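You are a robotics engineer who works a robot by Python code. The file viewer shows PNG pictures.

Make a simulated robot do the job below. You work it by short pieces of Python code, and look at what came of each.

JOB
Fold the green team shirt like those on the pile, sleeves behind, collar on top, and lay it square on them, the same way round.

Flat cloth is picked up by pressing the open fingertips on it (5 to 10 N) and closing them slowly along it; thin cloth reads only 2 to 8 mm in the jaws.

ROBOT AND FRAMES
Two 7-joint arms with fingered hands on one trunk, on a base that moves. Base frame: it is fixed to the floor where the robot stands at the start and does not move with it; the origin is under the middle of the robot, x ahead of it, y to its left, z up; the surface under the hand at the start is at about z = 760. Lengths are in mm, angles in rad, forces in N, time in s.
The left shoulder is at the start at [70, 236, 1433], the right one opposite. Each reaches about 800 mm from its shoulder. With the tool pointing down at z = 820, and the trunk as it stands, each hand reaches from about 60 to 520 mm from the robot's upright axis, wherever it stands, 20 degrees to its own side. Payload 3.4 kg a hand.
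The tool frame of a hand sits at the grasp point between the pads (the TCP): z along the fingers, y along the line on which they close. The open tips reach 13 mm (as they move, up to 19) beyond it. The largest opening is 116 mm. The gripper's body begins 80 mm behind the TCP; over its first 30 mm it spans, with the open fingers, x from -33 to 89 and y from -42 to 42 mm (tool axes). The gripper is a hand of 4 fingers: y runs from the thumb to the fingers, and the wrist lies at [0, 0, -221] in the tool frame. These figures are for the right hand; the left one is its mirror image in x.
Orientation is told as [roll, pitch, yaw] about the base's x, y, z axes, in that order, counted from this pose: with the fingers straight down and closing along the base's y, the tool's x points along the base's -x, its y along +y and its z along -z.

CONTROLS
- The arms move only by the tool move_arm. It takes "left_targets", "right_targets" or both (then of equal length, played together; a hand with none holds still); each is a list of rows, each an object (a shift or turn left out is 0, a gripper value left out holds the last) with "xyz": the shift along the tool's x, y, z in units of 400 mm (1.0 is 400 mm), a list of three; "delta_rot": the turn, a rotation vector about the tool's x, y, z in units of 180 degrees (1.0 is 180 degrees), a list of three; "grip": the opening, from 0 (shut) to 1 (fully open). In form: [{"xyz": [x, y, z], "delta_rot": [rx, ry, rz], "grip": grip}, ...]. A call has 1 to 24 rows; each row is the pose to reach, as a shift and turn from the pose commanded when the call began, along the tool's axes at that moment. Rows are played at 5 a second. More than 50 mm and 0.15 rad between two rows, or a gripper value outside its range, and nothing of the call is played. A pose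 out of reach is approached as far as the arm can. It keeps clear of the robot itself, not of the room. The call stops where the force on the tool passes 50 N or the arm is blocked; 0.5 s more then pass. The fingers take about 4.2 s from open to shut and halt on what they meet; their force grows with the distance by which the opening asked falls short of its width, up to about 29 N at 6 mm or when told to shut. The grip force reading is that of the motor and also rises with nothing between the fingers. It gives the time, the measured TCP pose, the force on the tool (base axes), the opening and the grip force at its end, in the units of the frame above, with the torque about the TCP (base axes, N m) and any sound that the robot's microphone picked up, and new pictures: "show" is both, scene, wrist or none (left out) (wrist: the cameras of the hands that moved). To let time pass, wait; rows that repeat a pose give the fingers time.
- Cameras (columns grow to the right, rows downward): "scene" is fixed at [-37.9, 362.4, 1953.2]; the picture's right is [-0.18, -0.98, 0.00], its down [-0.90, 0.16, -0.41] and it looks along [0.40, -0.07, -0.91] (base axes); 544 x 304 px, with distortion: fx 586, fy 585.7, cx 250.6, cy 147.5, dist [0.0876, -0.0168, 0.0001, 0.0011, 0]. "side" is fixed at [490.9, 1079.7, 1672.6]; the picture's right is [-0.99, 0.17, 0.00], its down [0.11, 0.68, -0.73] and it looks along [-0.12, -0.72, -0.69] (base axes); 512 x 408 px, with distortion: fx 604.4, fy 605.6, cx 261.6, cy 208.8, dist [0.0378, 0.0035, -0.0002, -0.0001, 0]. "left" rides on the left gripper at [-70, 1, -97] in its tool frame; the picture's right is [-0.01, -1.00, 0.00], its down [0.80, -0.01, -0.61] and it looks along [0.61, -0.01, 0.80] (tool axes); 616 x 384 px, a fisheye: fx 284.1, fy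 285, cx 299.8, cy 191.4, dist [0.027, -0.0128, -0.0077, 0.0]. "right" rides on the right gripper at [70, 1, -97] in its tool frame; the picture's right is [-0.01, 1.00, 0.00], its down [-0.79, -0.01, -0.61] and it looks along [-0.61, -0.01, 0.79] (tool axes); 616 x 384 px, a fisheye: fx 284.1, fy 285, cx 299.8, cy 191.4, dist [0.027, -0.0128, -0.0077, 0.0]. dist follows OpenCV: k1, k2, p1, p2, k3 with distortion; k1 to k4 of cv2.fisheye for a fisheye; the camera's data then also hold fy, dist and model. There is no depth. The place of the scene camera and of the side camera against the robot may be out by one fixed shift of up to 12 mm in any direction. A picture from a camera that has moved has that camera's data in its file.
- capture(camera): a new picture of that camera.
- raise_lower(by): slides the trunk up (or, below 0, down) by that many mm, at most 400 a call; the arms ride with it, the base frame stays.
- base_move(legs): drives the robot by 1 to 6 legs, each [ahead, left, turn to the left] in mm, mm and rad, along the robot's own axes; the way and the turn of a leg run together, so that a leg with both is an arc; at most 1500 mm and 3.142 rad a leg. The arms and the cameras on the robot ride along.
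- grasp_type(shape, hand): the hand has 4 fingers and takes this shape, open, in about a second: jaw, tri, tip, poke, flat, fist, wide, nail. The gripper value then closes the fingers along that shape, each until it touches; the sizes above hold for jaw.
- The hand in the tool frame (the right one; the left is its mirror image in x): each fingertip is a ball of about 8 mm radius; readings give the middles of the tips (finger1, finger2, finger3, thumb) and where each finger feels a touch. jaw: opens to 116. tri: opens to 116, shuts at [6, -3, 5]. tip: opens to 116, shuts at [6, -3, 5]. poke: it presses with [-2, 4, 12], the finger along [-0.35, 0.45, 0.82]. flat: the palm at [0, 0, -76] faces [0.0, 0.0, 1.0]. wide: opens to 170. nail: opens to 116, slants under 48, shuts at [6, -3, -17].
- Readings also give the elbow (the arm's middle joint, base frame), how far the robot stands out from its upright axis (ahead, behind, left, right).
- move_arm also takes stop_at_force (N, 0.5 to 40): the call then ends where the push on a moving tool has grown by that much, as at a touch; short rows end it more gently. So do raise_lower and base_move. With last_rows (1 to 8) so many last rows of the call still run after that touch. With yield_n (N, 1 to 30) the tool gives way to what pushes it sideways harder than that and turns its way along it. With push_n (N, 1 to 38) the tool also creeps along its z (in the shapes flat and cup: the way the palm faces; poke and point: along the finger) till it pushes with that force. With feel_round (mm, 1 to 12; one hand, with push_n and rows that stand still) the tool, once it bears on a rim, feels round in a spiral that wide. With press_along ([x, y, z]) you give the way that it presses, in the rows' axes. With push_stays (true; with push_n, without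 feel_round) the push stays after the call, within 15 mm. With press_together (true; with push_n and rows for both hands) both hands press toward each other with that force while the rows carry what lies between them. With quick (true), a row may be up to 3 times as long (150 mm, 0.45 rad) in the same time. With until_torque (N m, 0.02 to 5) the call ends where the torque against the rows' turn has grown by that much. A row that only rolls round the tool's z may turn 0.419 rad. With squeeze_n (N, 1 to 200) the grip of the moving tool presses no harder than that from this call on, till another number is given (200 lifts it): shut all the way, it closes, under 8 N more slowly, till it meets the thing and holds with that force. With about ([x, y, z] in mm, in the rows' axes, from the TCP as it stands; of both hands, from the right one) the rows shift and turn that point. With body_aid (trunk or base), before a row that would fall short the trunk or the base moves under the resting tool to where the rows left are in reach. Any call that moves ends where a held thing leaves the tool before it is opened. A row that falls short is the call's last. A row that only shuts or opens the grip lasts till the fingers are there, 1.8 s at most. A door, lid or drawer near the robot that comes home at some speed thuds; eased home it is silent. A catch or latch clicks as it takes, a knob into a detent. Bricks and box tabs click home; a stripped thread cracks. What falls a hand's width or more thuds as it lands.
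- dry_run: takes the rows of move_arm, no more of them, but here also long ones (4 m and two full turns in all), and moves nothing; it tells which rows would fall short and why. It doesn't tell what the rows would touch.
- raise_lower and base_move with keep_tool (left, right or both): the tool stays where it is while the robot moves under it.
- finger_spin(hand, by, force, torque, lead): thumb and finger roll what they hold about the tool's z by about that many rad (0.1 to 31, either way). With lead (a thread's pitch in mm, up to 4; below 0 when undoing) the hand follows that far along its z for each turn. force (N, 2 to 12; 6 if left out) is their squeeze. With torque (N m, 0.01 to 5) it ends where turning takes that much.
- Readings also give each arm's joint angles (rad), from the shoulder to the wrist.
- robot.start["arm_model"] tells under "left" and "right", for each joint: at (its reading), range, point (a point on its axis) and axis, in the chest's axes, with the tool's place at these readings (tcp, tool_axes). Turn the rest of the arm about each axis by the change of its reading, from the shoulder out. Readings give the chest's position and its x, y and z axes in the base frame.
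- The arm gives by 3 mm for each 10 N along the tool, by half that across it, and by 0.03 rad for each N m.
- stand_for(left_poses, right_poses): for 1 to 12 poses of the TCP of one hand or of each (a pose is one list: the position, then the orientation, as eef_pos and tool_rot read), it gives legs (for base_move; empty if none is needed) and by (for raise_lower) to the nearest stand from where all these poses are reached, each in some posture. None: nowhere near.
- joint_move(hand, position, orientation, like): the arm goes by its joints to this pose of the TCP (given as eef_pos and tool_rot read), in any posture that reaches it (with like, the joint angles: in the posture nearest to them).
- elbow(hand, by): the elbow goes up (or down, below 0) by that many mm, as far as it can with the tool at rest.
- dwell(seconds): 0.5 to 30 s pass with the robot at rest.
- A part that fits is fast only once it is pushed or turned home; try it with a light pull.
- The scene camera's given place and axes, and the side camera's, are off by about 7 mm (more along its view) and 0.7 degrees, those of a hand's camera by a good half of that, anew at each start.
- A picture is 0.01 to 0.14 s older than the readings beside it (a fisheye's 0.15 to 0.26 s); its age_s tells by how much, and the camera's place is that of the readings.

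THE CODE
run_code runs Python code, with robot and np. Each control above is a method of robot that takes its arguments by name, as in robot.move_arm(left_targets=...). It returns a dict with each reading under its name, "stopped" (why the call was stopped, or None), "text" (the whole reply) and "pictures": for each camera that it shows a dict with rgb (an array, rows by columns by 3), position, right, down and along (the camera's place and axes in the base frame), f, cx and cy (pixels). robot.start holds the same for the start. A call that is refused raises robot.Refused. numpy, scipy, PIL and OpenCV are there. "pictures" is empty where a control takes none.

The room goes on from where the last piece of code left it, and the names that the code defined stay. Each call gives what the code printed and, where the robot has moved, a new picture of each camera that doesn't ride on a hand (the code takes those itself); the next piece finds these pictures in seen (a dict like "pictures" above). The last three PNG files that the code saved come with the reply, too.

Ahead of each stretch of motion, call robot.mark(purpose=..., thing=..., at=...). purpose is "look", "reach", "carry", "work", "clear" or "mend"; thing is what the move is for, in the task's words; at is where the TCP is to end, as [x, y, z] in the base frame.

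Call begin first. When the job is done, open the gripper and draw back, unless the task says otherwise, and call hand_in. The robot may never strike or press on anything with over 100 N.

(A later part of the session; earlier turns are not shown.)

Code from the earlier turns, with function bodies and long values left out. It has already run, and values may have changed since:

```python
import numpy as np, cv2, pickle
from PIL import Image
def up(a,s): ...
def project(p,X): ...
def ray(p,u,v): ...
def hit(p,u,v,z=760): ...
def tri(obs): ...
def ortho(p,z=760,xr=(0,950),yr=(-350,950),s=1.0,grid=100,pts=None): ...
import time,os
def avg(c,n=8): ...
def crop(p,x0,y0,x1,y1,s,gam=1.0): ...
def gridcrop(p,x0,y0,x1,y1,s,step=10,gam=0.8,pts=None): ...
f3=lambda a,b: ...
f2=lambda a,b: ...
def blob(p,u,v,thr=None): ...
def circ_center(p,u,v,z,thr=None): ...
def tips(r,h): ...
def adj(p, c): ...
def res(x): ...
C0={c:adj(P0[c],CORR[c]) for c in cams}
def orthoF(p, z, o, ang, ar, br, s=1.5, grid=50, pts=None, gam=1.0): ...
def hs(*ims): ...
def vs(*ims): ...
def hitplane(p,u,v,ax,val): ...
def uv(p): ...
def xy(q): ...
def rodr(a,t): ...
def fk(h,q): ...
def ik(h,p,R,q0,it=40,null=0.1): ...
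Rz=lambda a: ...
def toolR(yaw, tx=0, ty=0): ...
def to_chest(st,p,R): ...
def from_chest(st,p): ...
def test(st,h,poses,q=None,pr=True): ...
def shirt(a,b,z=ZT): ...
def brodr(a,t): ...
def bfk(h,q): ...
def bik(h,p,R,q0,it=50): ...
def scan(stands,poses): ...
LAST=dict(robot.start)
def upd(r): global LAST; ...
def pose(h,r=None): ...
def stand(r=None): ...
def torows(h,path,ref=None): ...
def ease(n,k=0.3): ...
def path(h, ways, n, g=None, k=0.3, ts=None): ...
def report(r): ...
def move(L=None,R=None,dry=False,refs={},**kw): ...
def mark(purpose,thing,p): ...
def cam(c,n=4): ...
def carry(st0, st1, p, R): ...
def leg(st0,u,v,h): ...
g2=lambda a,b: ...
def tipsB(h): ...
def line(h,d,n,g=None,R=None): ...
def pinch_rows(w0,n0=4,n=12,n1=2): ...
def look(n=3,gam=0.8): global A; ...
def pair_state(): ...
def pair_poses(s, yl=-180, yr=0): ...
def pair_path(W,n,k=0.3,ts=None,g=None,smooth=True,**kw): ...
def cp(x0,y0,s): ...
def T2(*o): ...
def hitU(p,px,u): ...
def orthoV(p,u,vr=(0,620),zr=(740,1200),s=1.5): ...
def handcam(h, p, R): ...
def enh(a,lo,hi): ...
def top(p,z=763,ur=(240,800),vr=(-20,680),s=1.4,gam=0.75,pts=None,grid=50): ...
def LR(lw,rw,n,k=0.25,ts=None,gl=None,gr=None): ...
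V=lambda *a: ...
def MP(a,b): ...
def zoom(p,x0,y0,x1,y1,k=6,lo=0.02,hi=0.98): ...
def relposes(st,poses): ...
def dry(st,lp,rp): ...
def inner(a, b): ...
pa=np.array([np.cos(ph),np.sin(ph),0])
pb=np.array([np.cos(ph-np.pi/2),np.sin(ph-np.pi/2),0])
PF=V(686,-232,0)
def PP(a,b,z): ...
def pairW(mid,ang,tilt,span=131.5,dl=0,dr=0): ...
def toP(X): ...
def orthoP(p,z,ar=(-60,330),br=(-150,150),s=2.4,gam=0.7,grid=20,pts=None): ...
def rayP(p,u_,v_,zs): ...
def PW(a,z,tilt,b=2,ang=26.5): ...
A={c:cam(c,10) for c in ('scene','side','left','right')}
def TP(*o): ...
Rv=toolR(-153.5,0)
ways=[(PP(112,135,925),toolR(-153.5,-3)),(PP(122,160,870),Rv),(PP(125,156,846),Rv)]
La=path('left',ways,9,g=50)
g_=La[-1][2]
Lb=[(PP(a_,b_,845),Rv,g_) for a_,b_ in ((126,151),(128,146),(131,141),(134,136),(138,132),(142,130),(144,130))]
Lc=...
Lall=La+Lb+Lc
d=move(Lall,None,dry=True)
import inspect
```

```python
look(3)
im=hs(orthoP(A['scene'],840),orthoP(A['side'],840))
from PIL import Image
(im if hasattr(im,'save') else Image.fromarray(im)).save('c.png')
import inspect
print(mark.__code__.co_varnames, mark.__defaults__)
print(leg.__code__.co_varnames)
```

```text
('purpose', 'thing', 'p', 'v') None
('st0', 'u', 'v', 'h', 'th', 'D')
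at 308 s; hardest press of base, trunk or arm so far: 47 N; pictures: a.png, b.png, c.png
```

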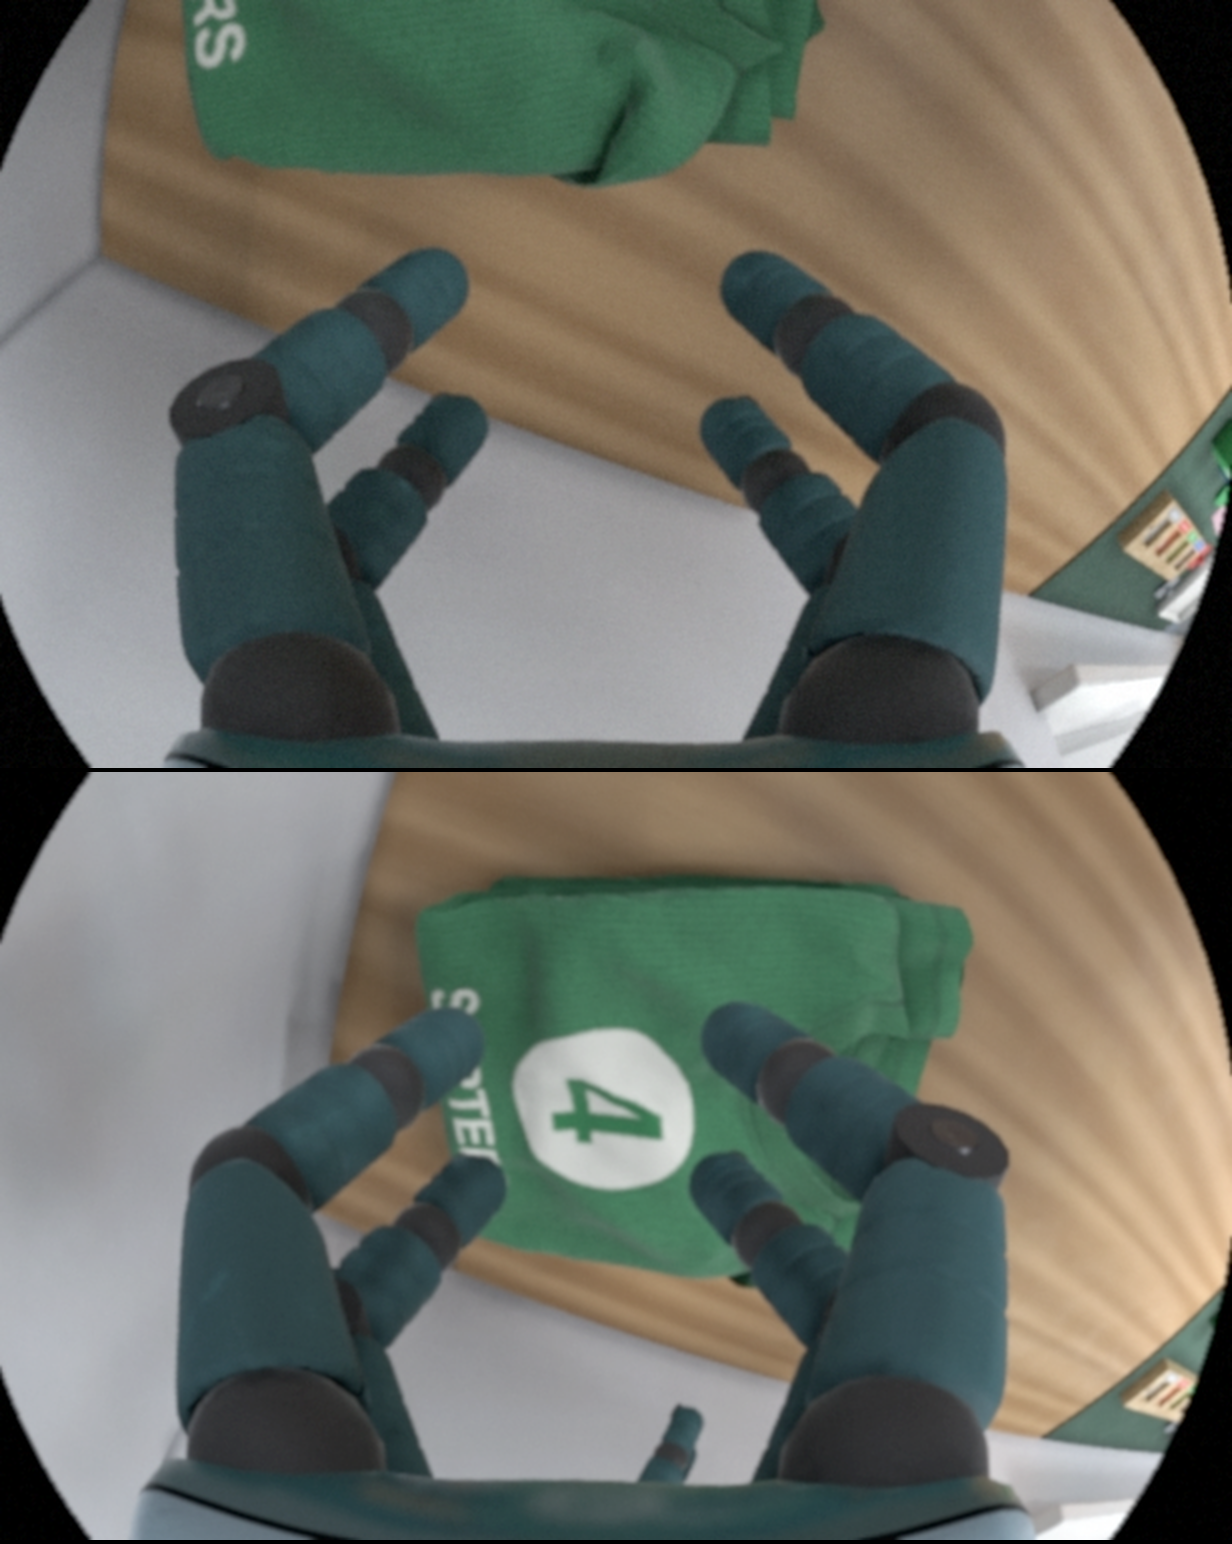

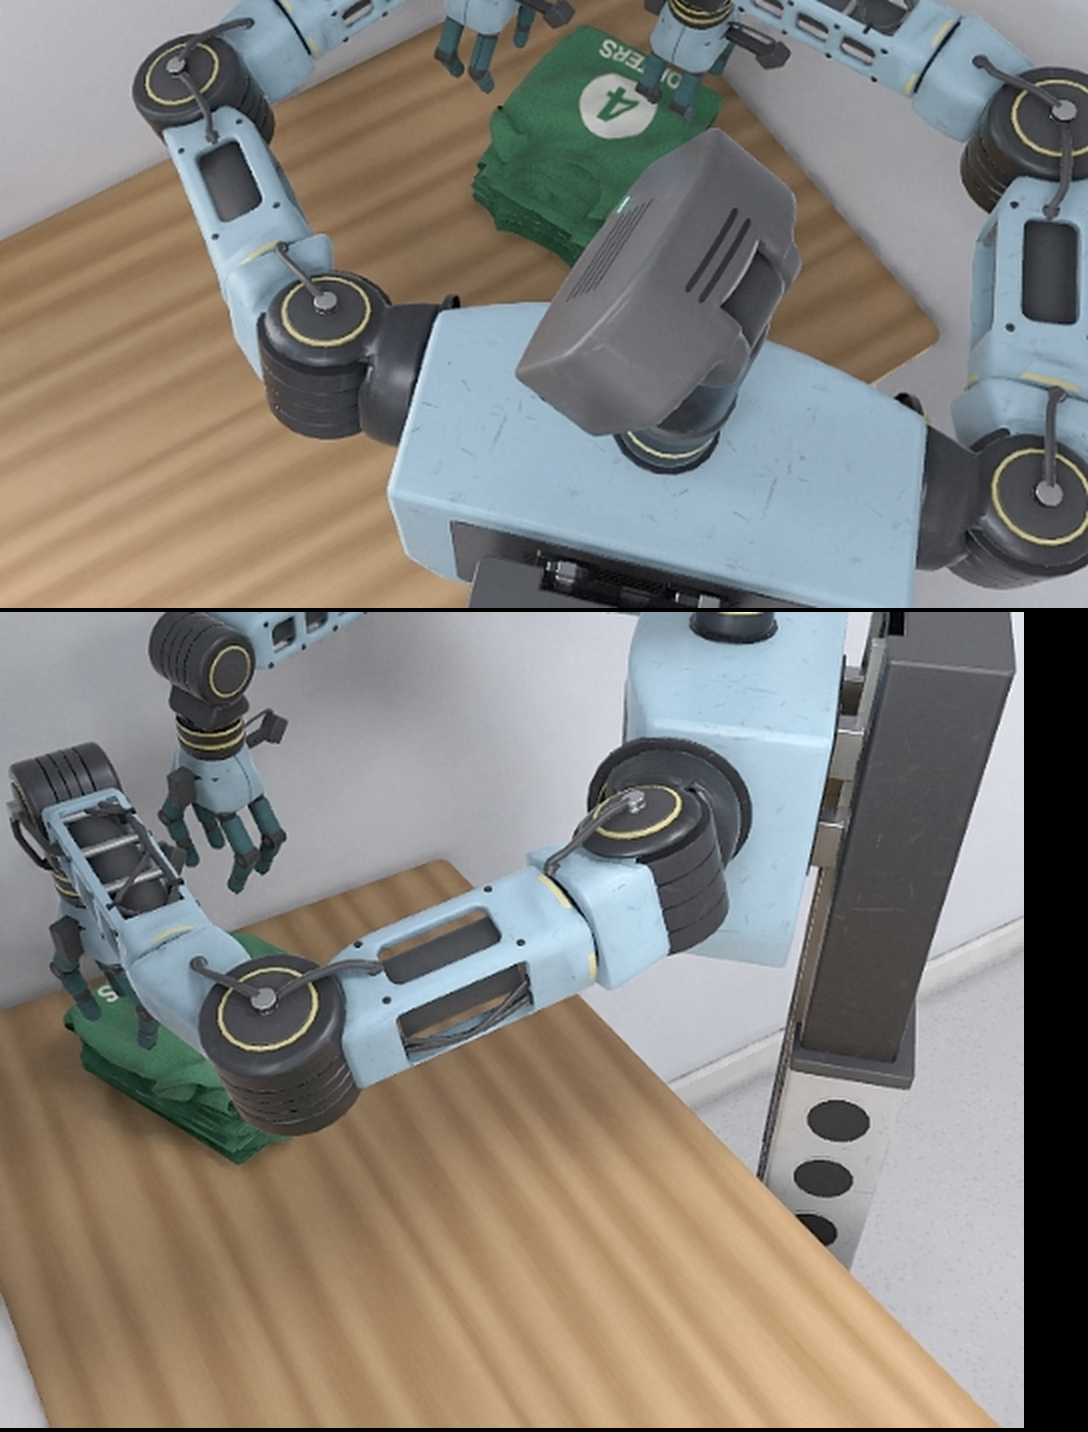

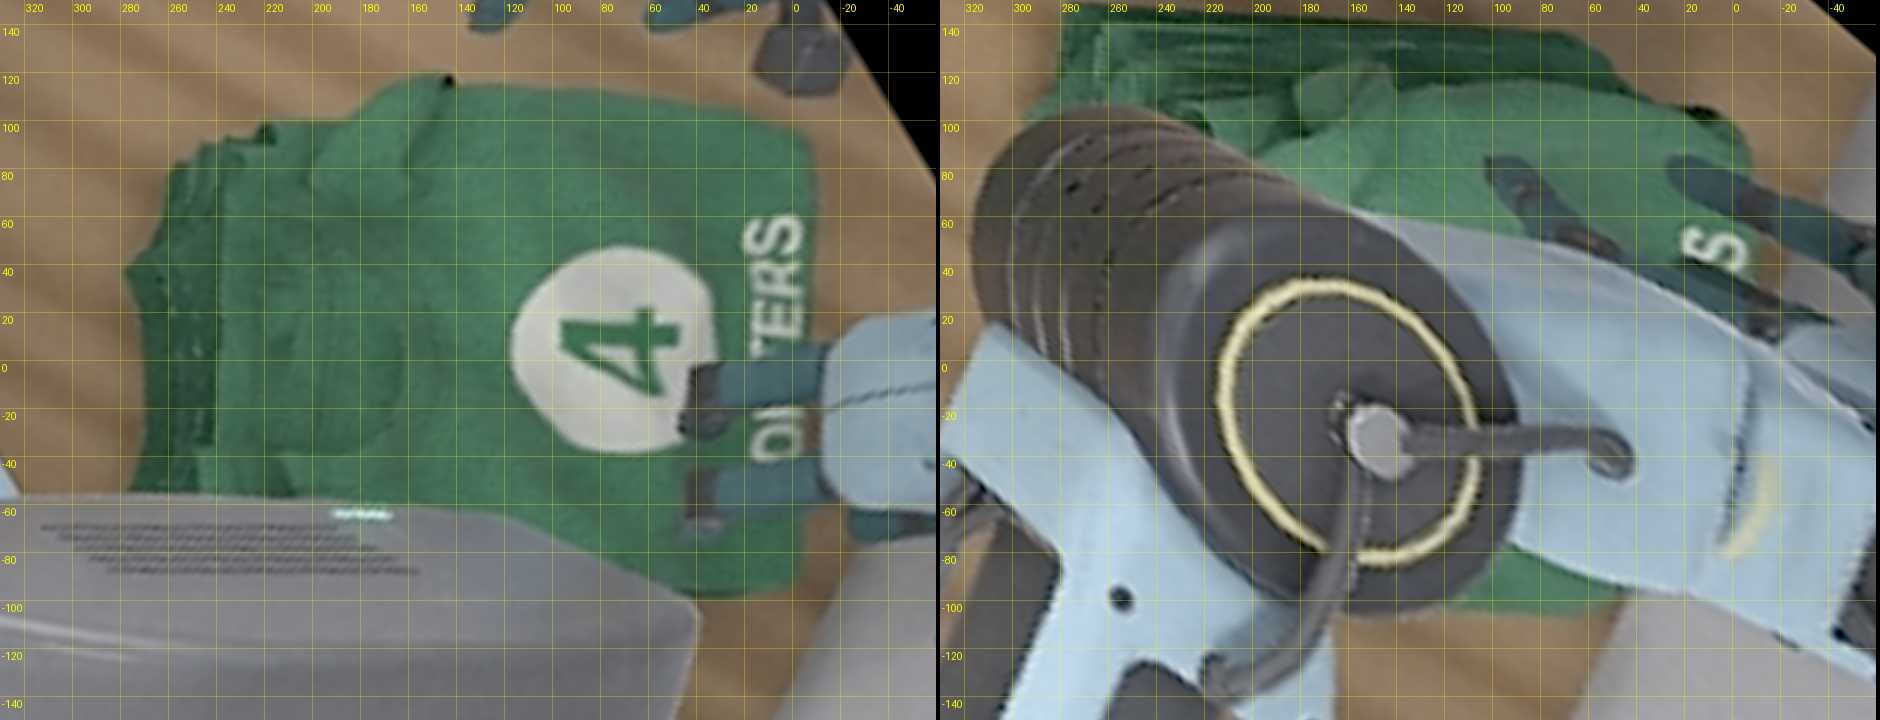

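```python
st=stand()
d=np.array([np.cos(np.radians(st[2])),np.sin(np.radians(st[2])),0])*-300
mark('clear','green team shirt',np.array([584,-183,970])+d)
r=robot.base_move(legs=[[-300,0,0]])
upd(r)
print(r['text'])
print(stand())
look(3)
im=hs(orthoP(A['scene'],840),orthoP(A['side'],840))
(im if hasattr(im,'save') else Image.fromarray(im)).save('c.png')
```

```text
t: 310.8
left_eef_pos: [415.1, 357.5, 949.3]
left_tool_rot: [-0.002, 0.0, -2.29]
left_wrist_force: [-0.4, 0.4, 0.6]
left_torque: [-0.06, -0.07, 0.01]
left_gripper_width: 49.4
left_finger_force: 0.1
left_shape: jaw
left_fingertips: [[-19.1, 32.6, 4.5], [18.7, 33.2, 5.3], [18.2, -33.3, 5.0], [-19.0, -33.4, 4.9]]
left_joint angles: [1.293, 0.789, -1.227, 1.576, 1.374, -1.712, 0.419]
left_elbow: [259.0, 620.0, 1136.0]
right_eef_pos: [333.5, 168.5, 969.8]
right_tool_rot: [-0.105, 0.0, 0.819]
right_wrist_force: [-0.2, -0.2, 0.2]
right_torque: [0.04, -0.02, 0.0]
right_gripper_width: 42.2
right_finger_force: 0.0
right_shape: jaw
right_fingertips: [[18.9, 28.7, 5.4], [-19.6, 30.3, 4.7], [-18.4, -28.6, 5.1], [18.3, -29.1, 5.7]]
right_joint angles: [1.656, 0.094, -1.663, 1.251, 1.571, -1.51, -1.634]
right_elbow: [71.0, -1.0, 1205.0]
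trunk travel left (down, up): [-691.0, 249.0]
robot x, y, heading: [-156.0, 349.9, -0.401]
stands out: [590.0, 260.0, 490.0, 300.0]
chest position: [-150.7, 348.0, 1184.3]
chest axes: [[0.921, -0.3895, -0.0039], [0.3895, 0.921, -0.0011], [0.004, -0.0005, 1.0]]
hardest press of base, trunk or arm so far: 47 N
stops so far: 2
(np.float64(-13.565834276191243), np.float64(382.8602592858012), np.float64(-44.975607584746015), 1184.3)
at 311 s; hardest press of base, trunk or arm so far: 47 N; pictures: scene, side, a.png, b.png, c.png
```

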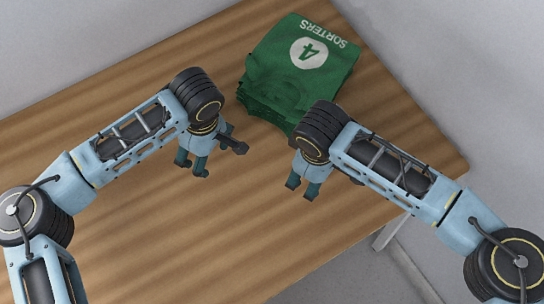

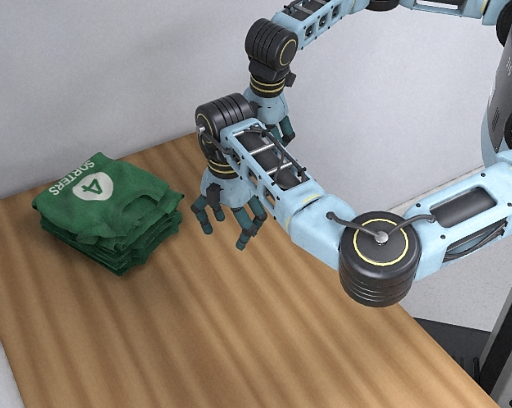

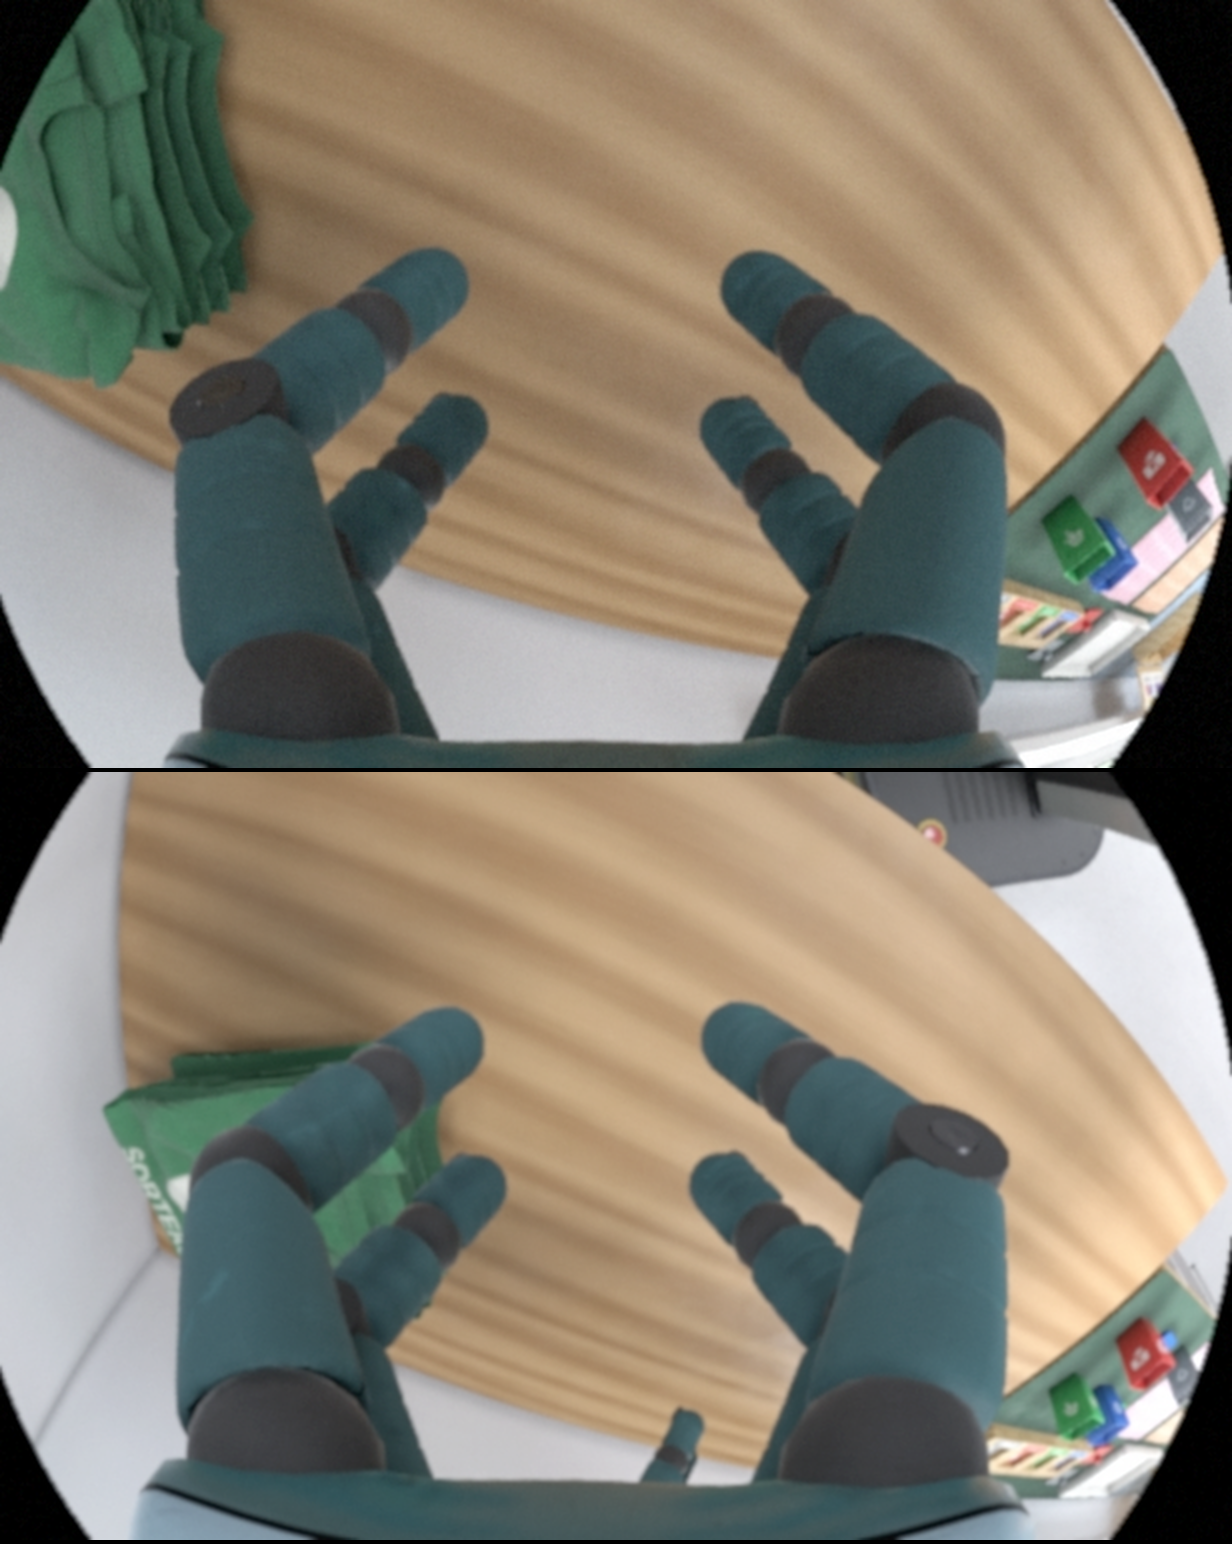

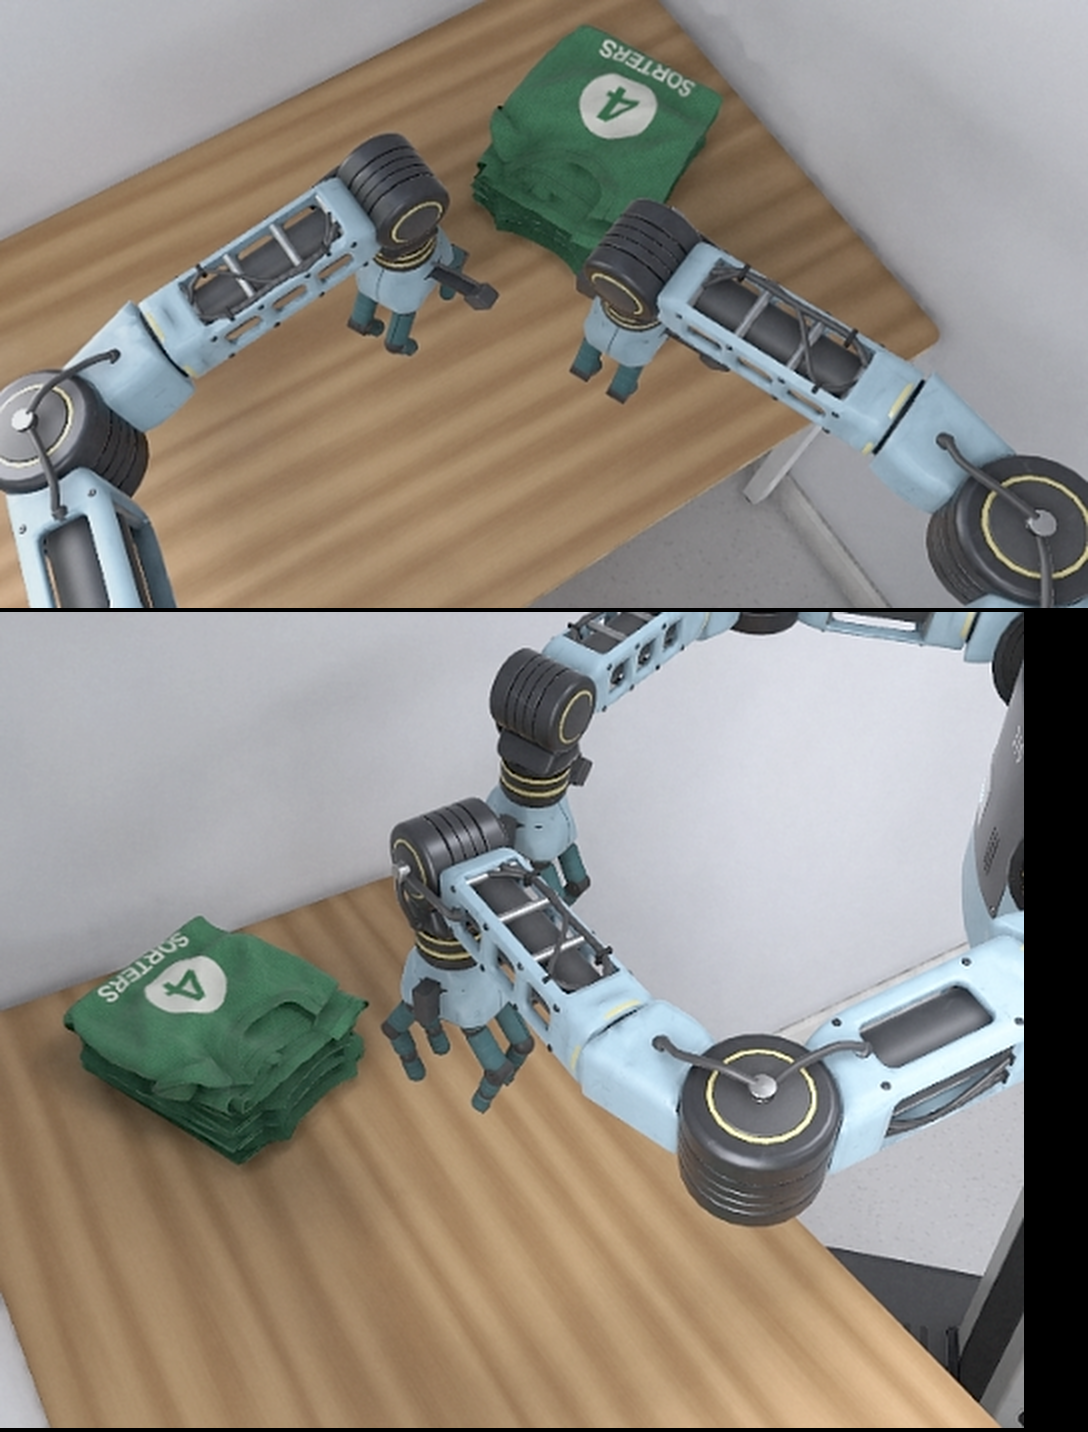

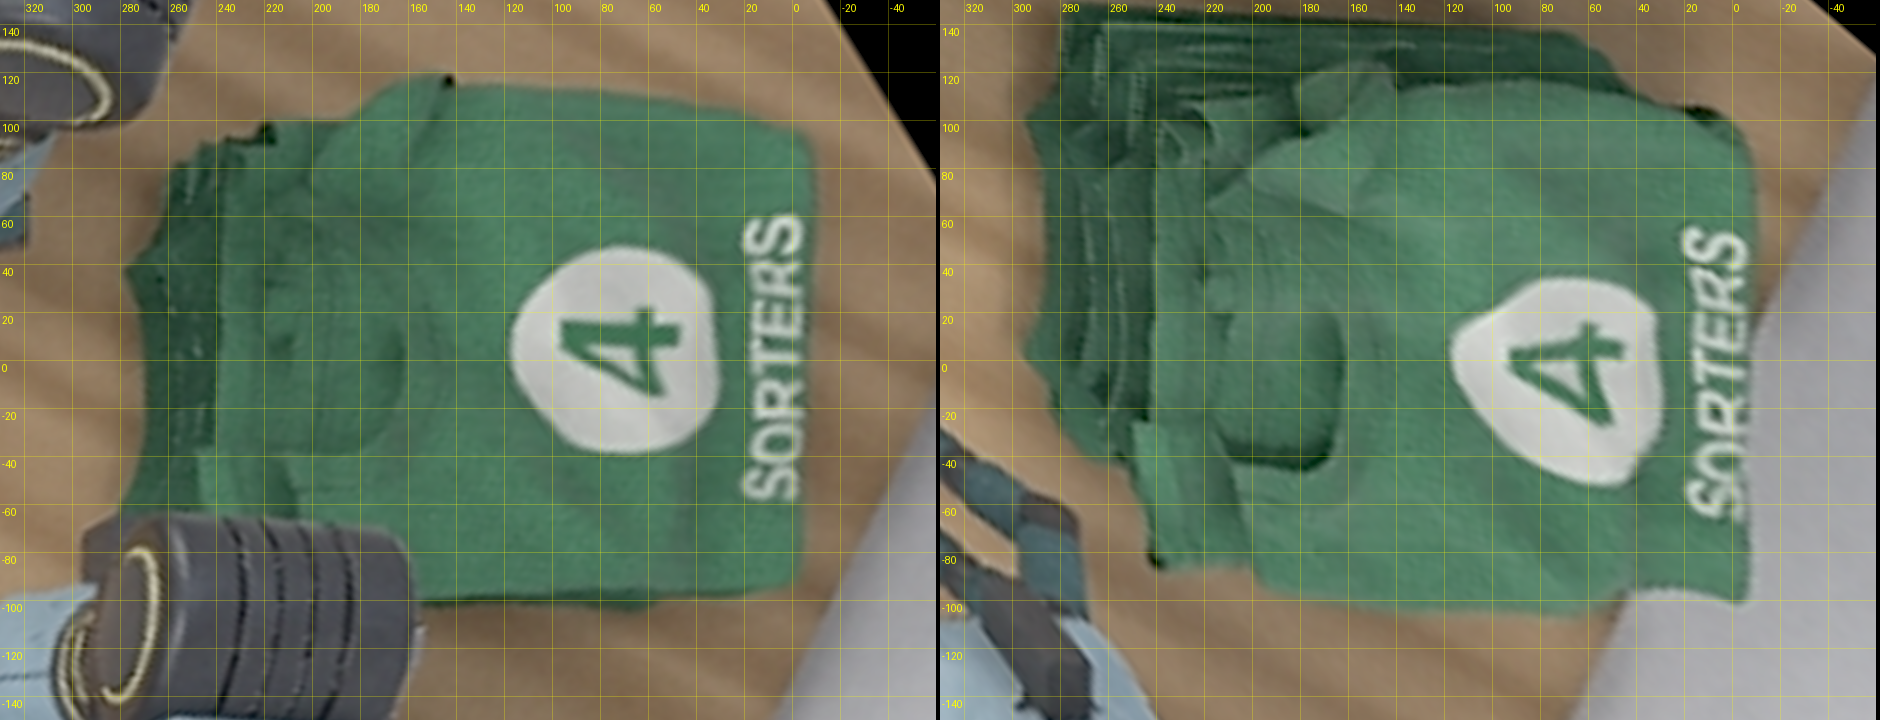

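```python
from PIL import Image
def crop(p,box,s):
    x0,y0,x1,y1=box
    return np.array(Image.fromarray(np.asarray(p['rgb']).astype(np.uint8)).crop(box).resize(((x1-x0)*s,(y1-y0)*s),Image.LANCZOS))
r1=np.hstack([crop(C0['scene'],(220,0,380,150),5),crop(A['scene'],(220,0,380,150),5)])
r2=np.hstack([crop(C0['side'],(25,140,185,290),5),crop(A['side'],(25,140,185,290),5)])
Image.fromarray(np.vstack([r1,r2])).save('c.png')
```

```text
at 311 s; hardest press of base, trunk or arm so far: 47 N; pictures: c.png
```

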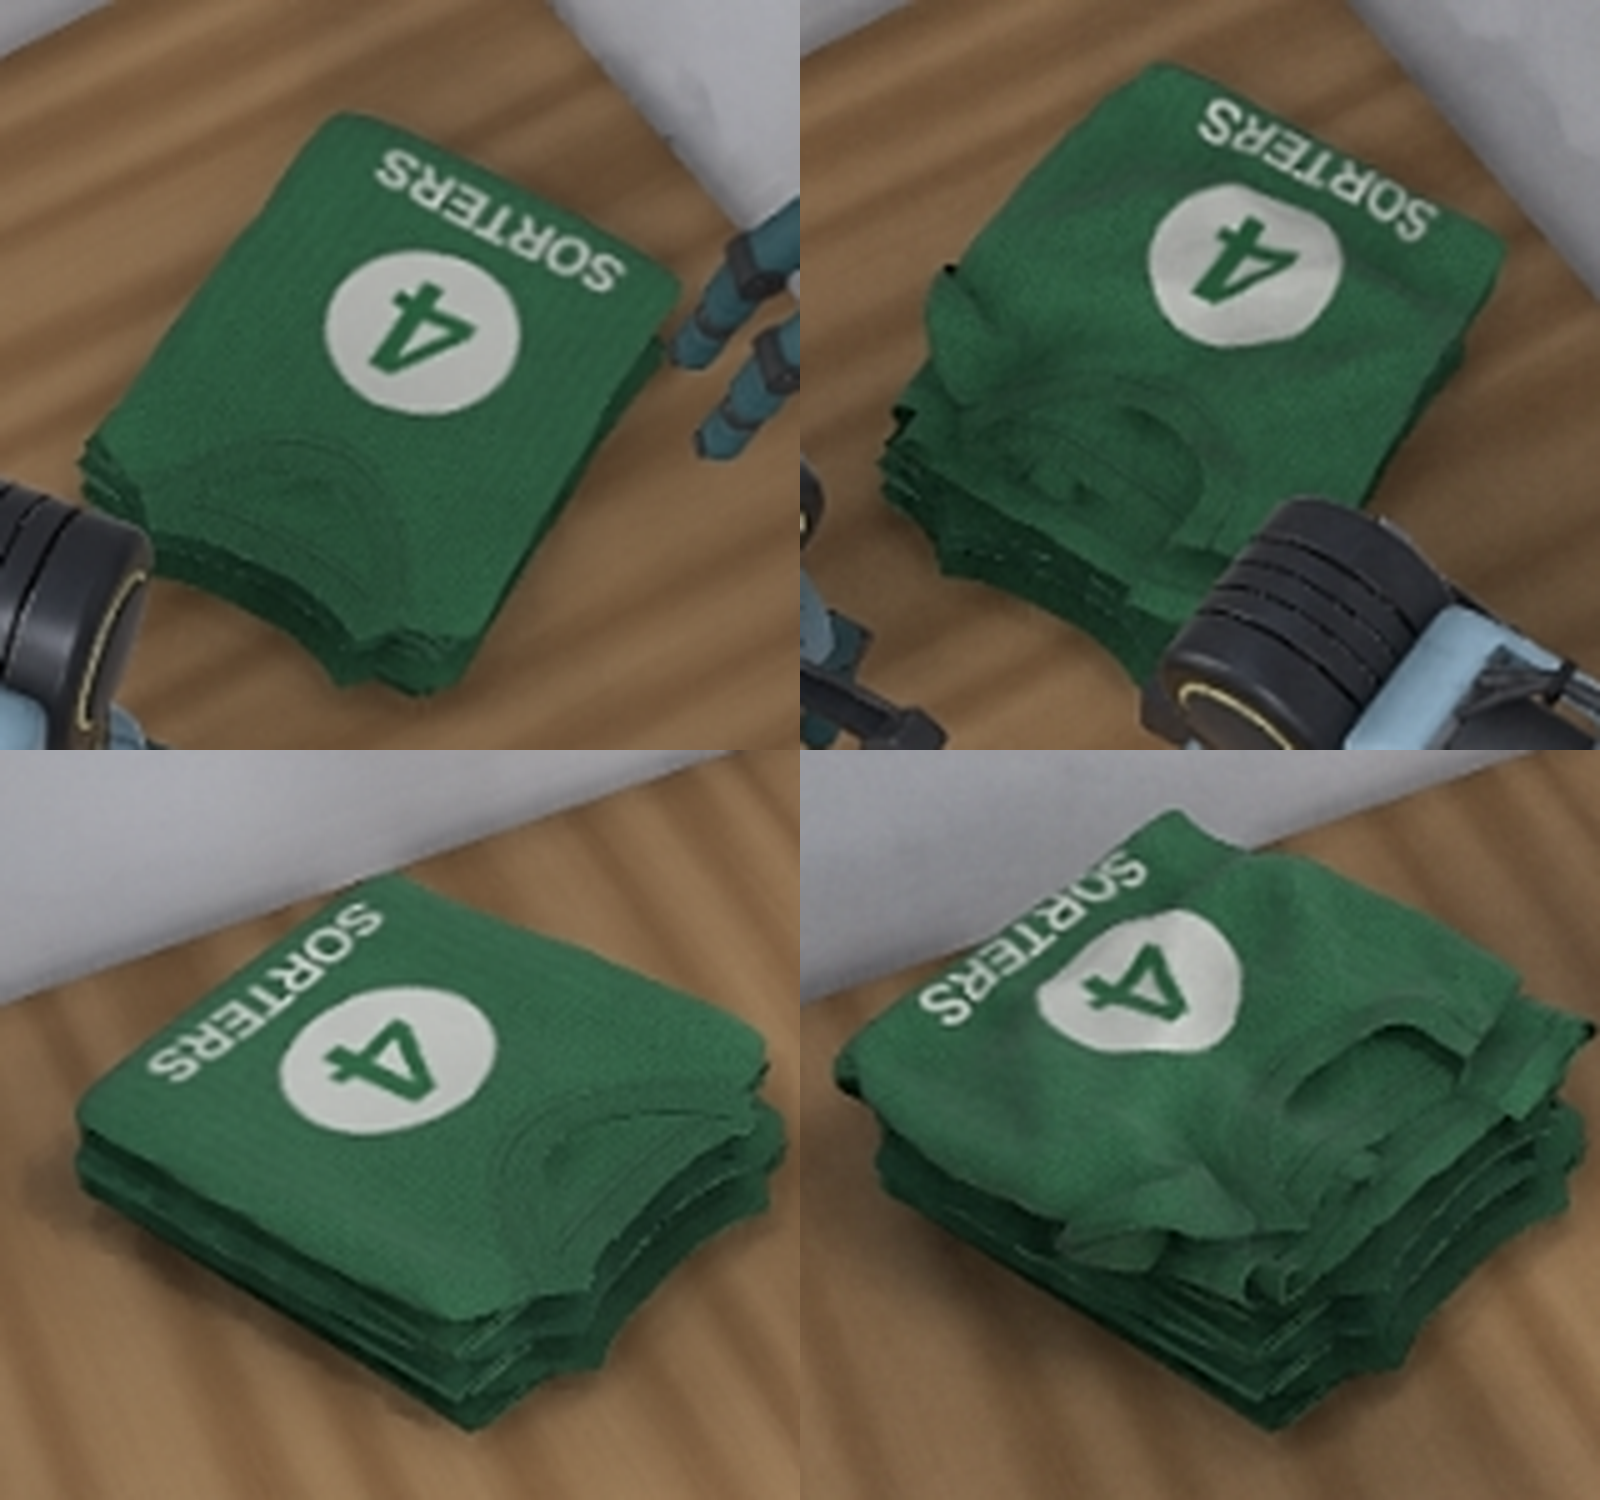

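Request:
hand_in()

```text
Handed in.
```

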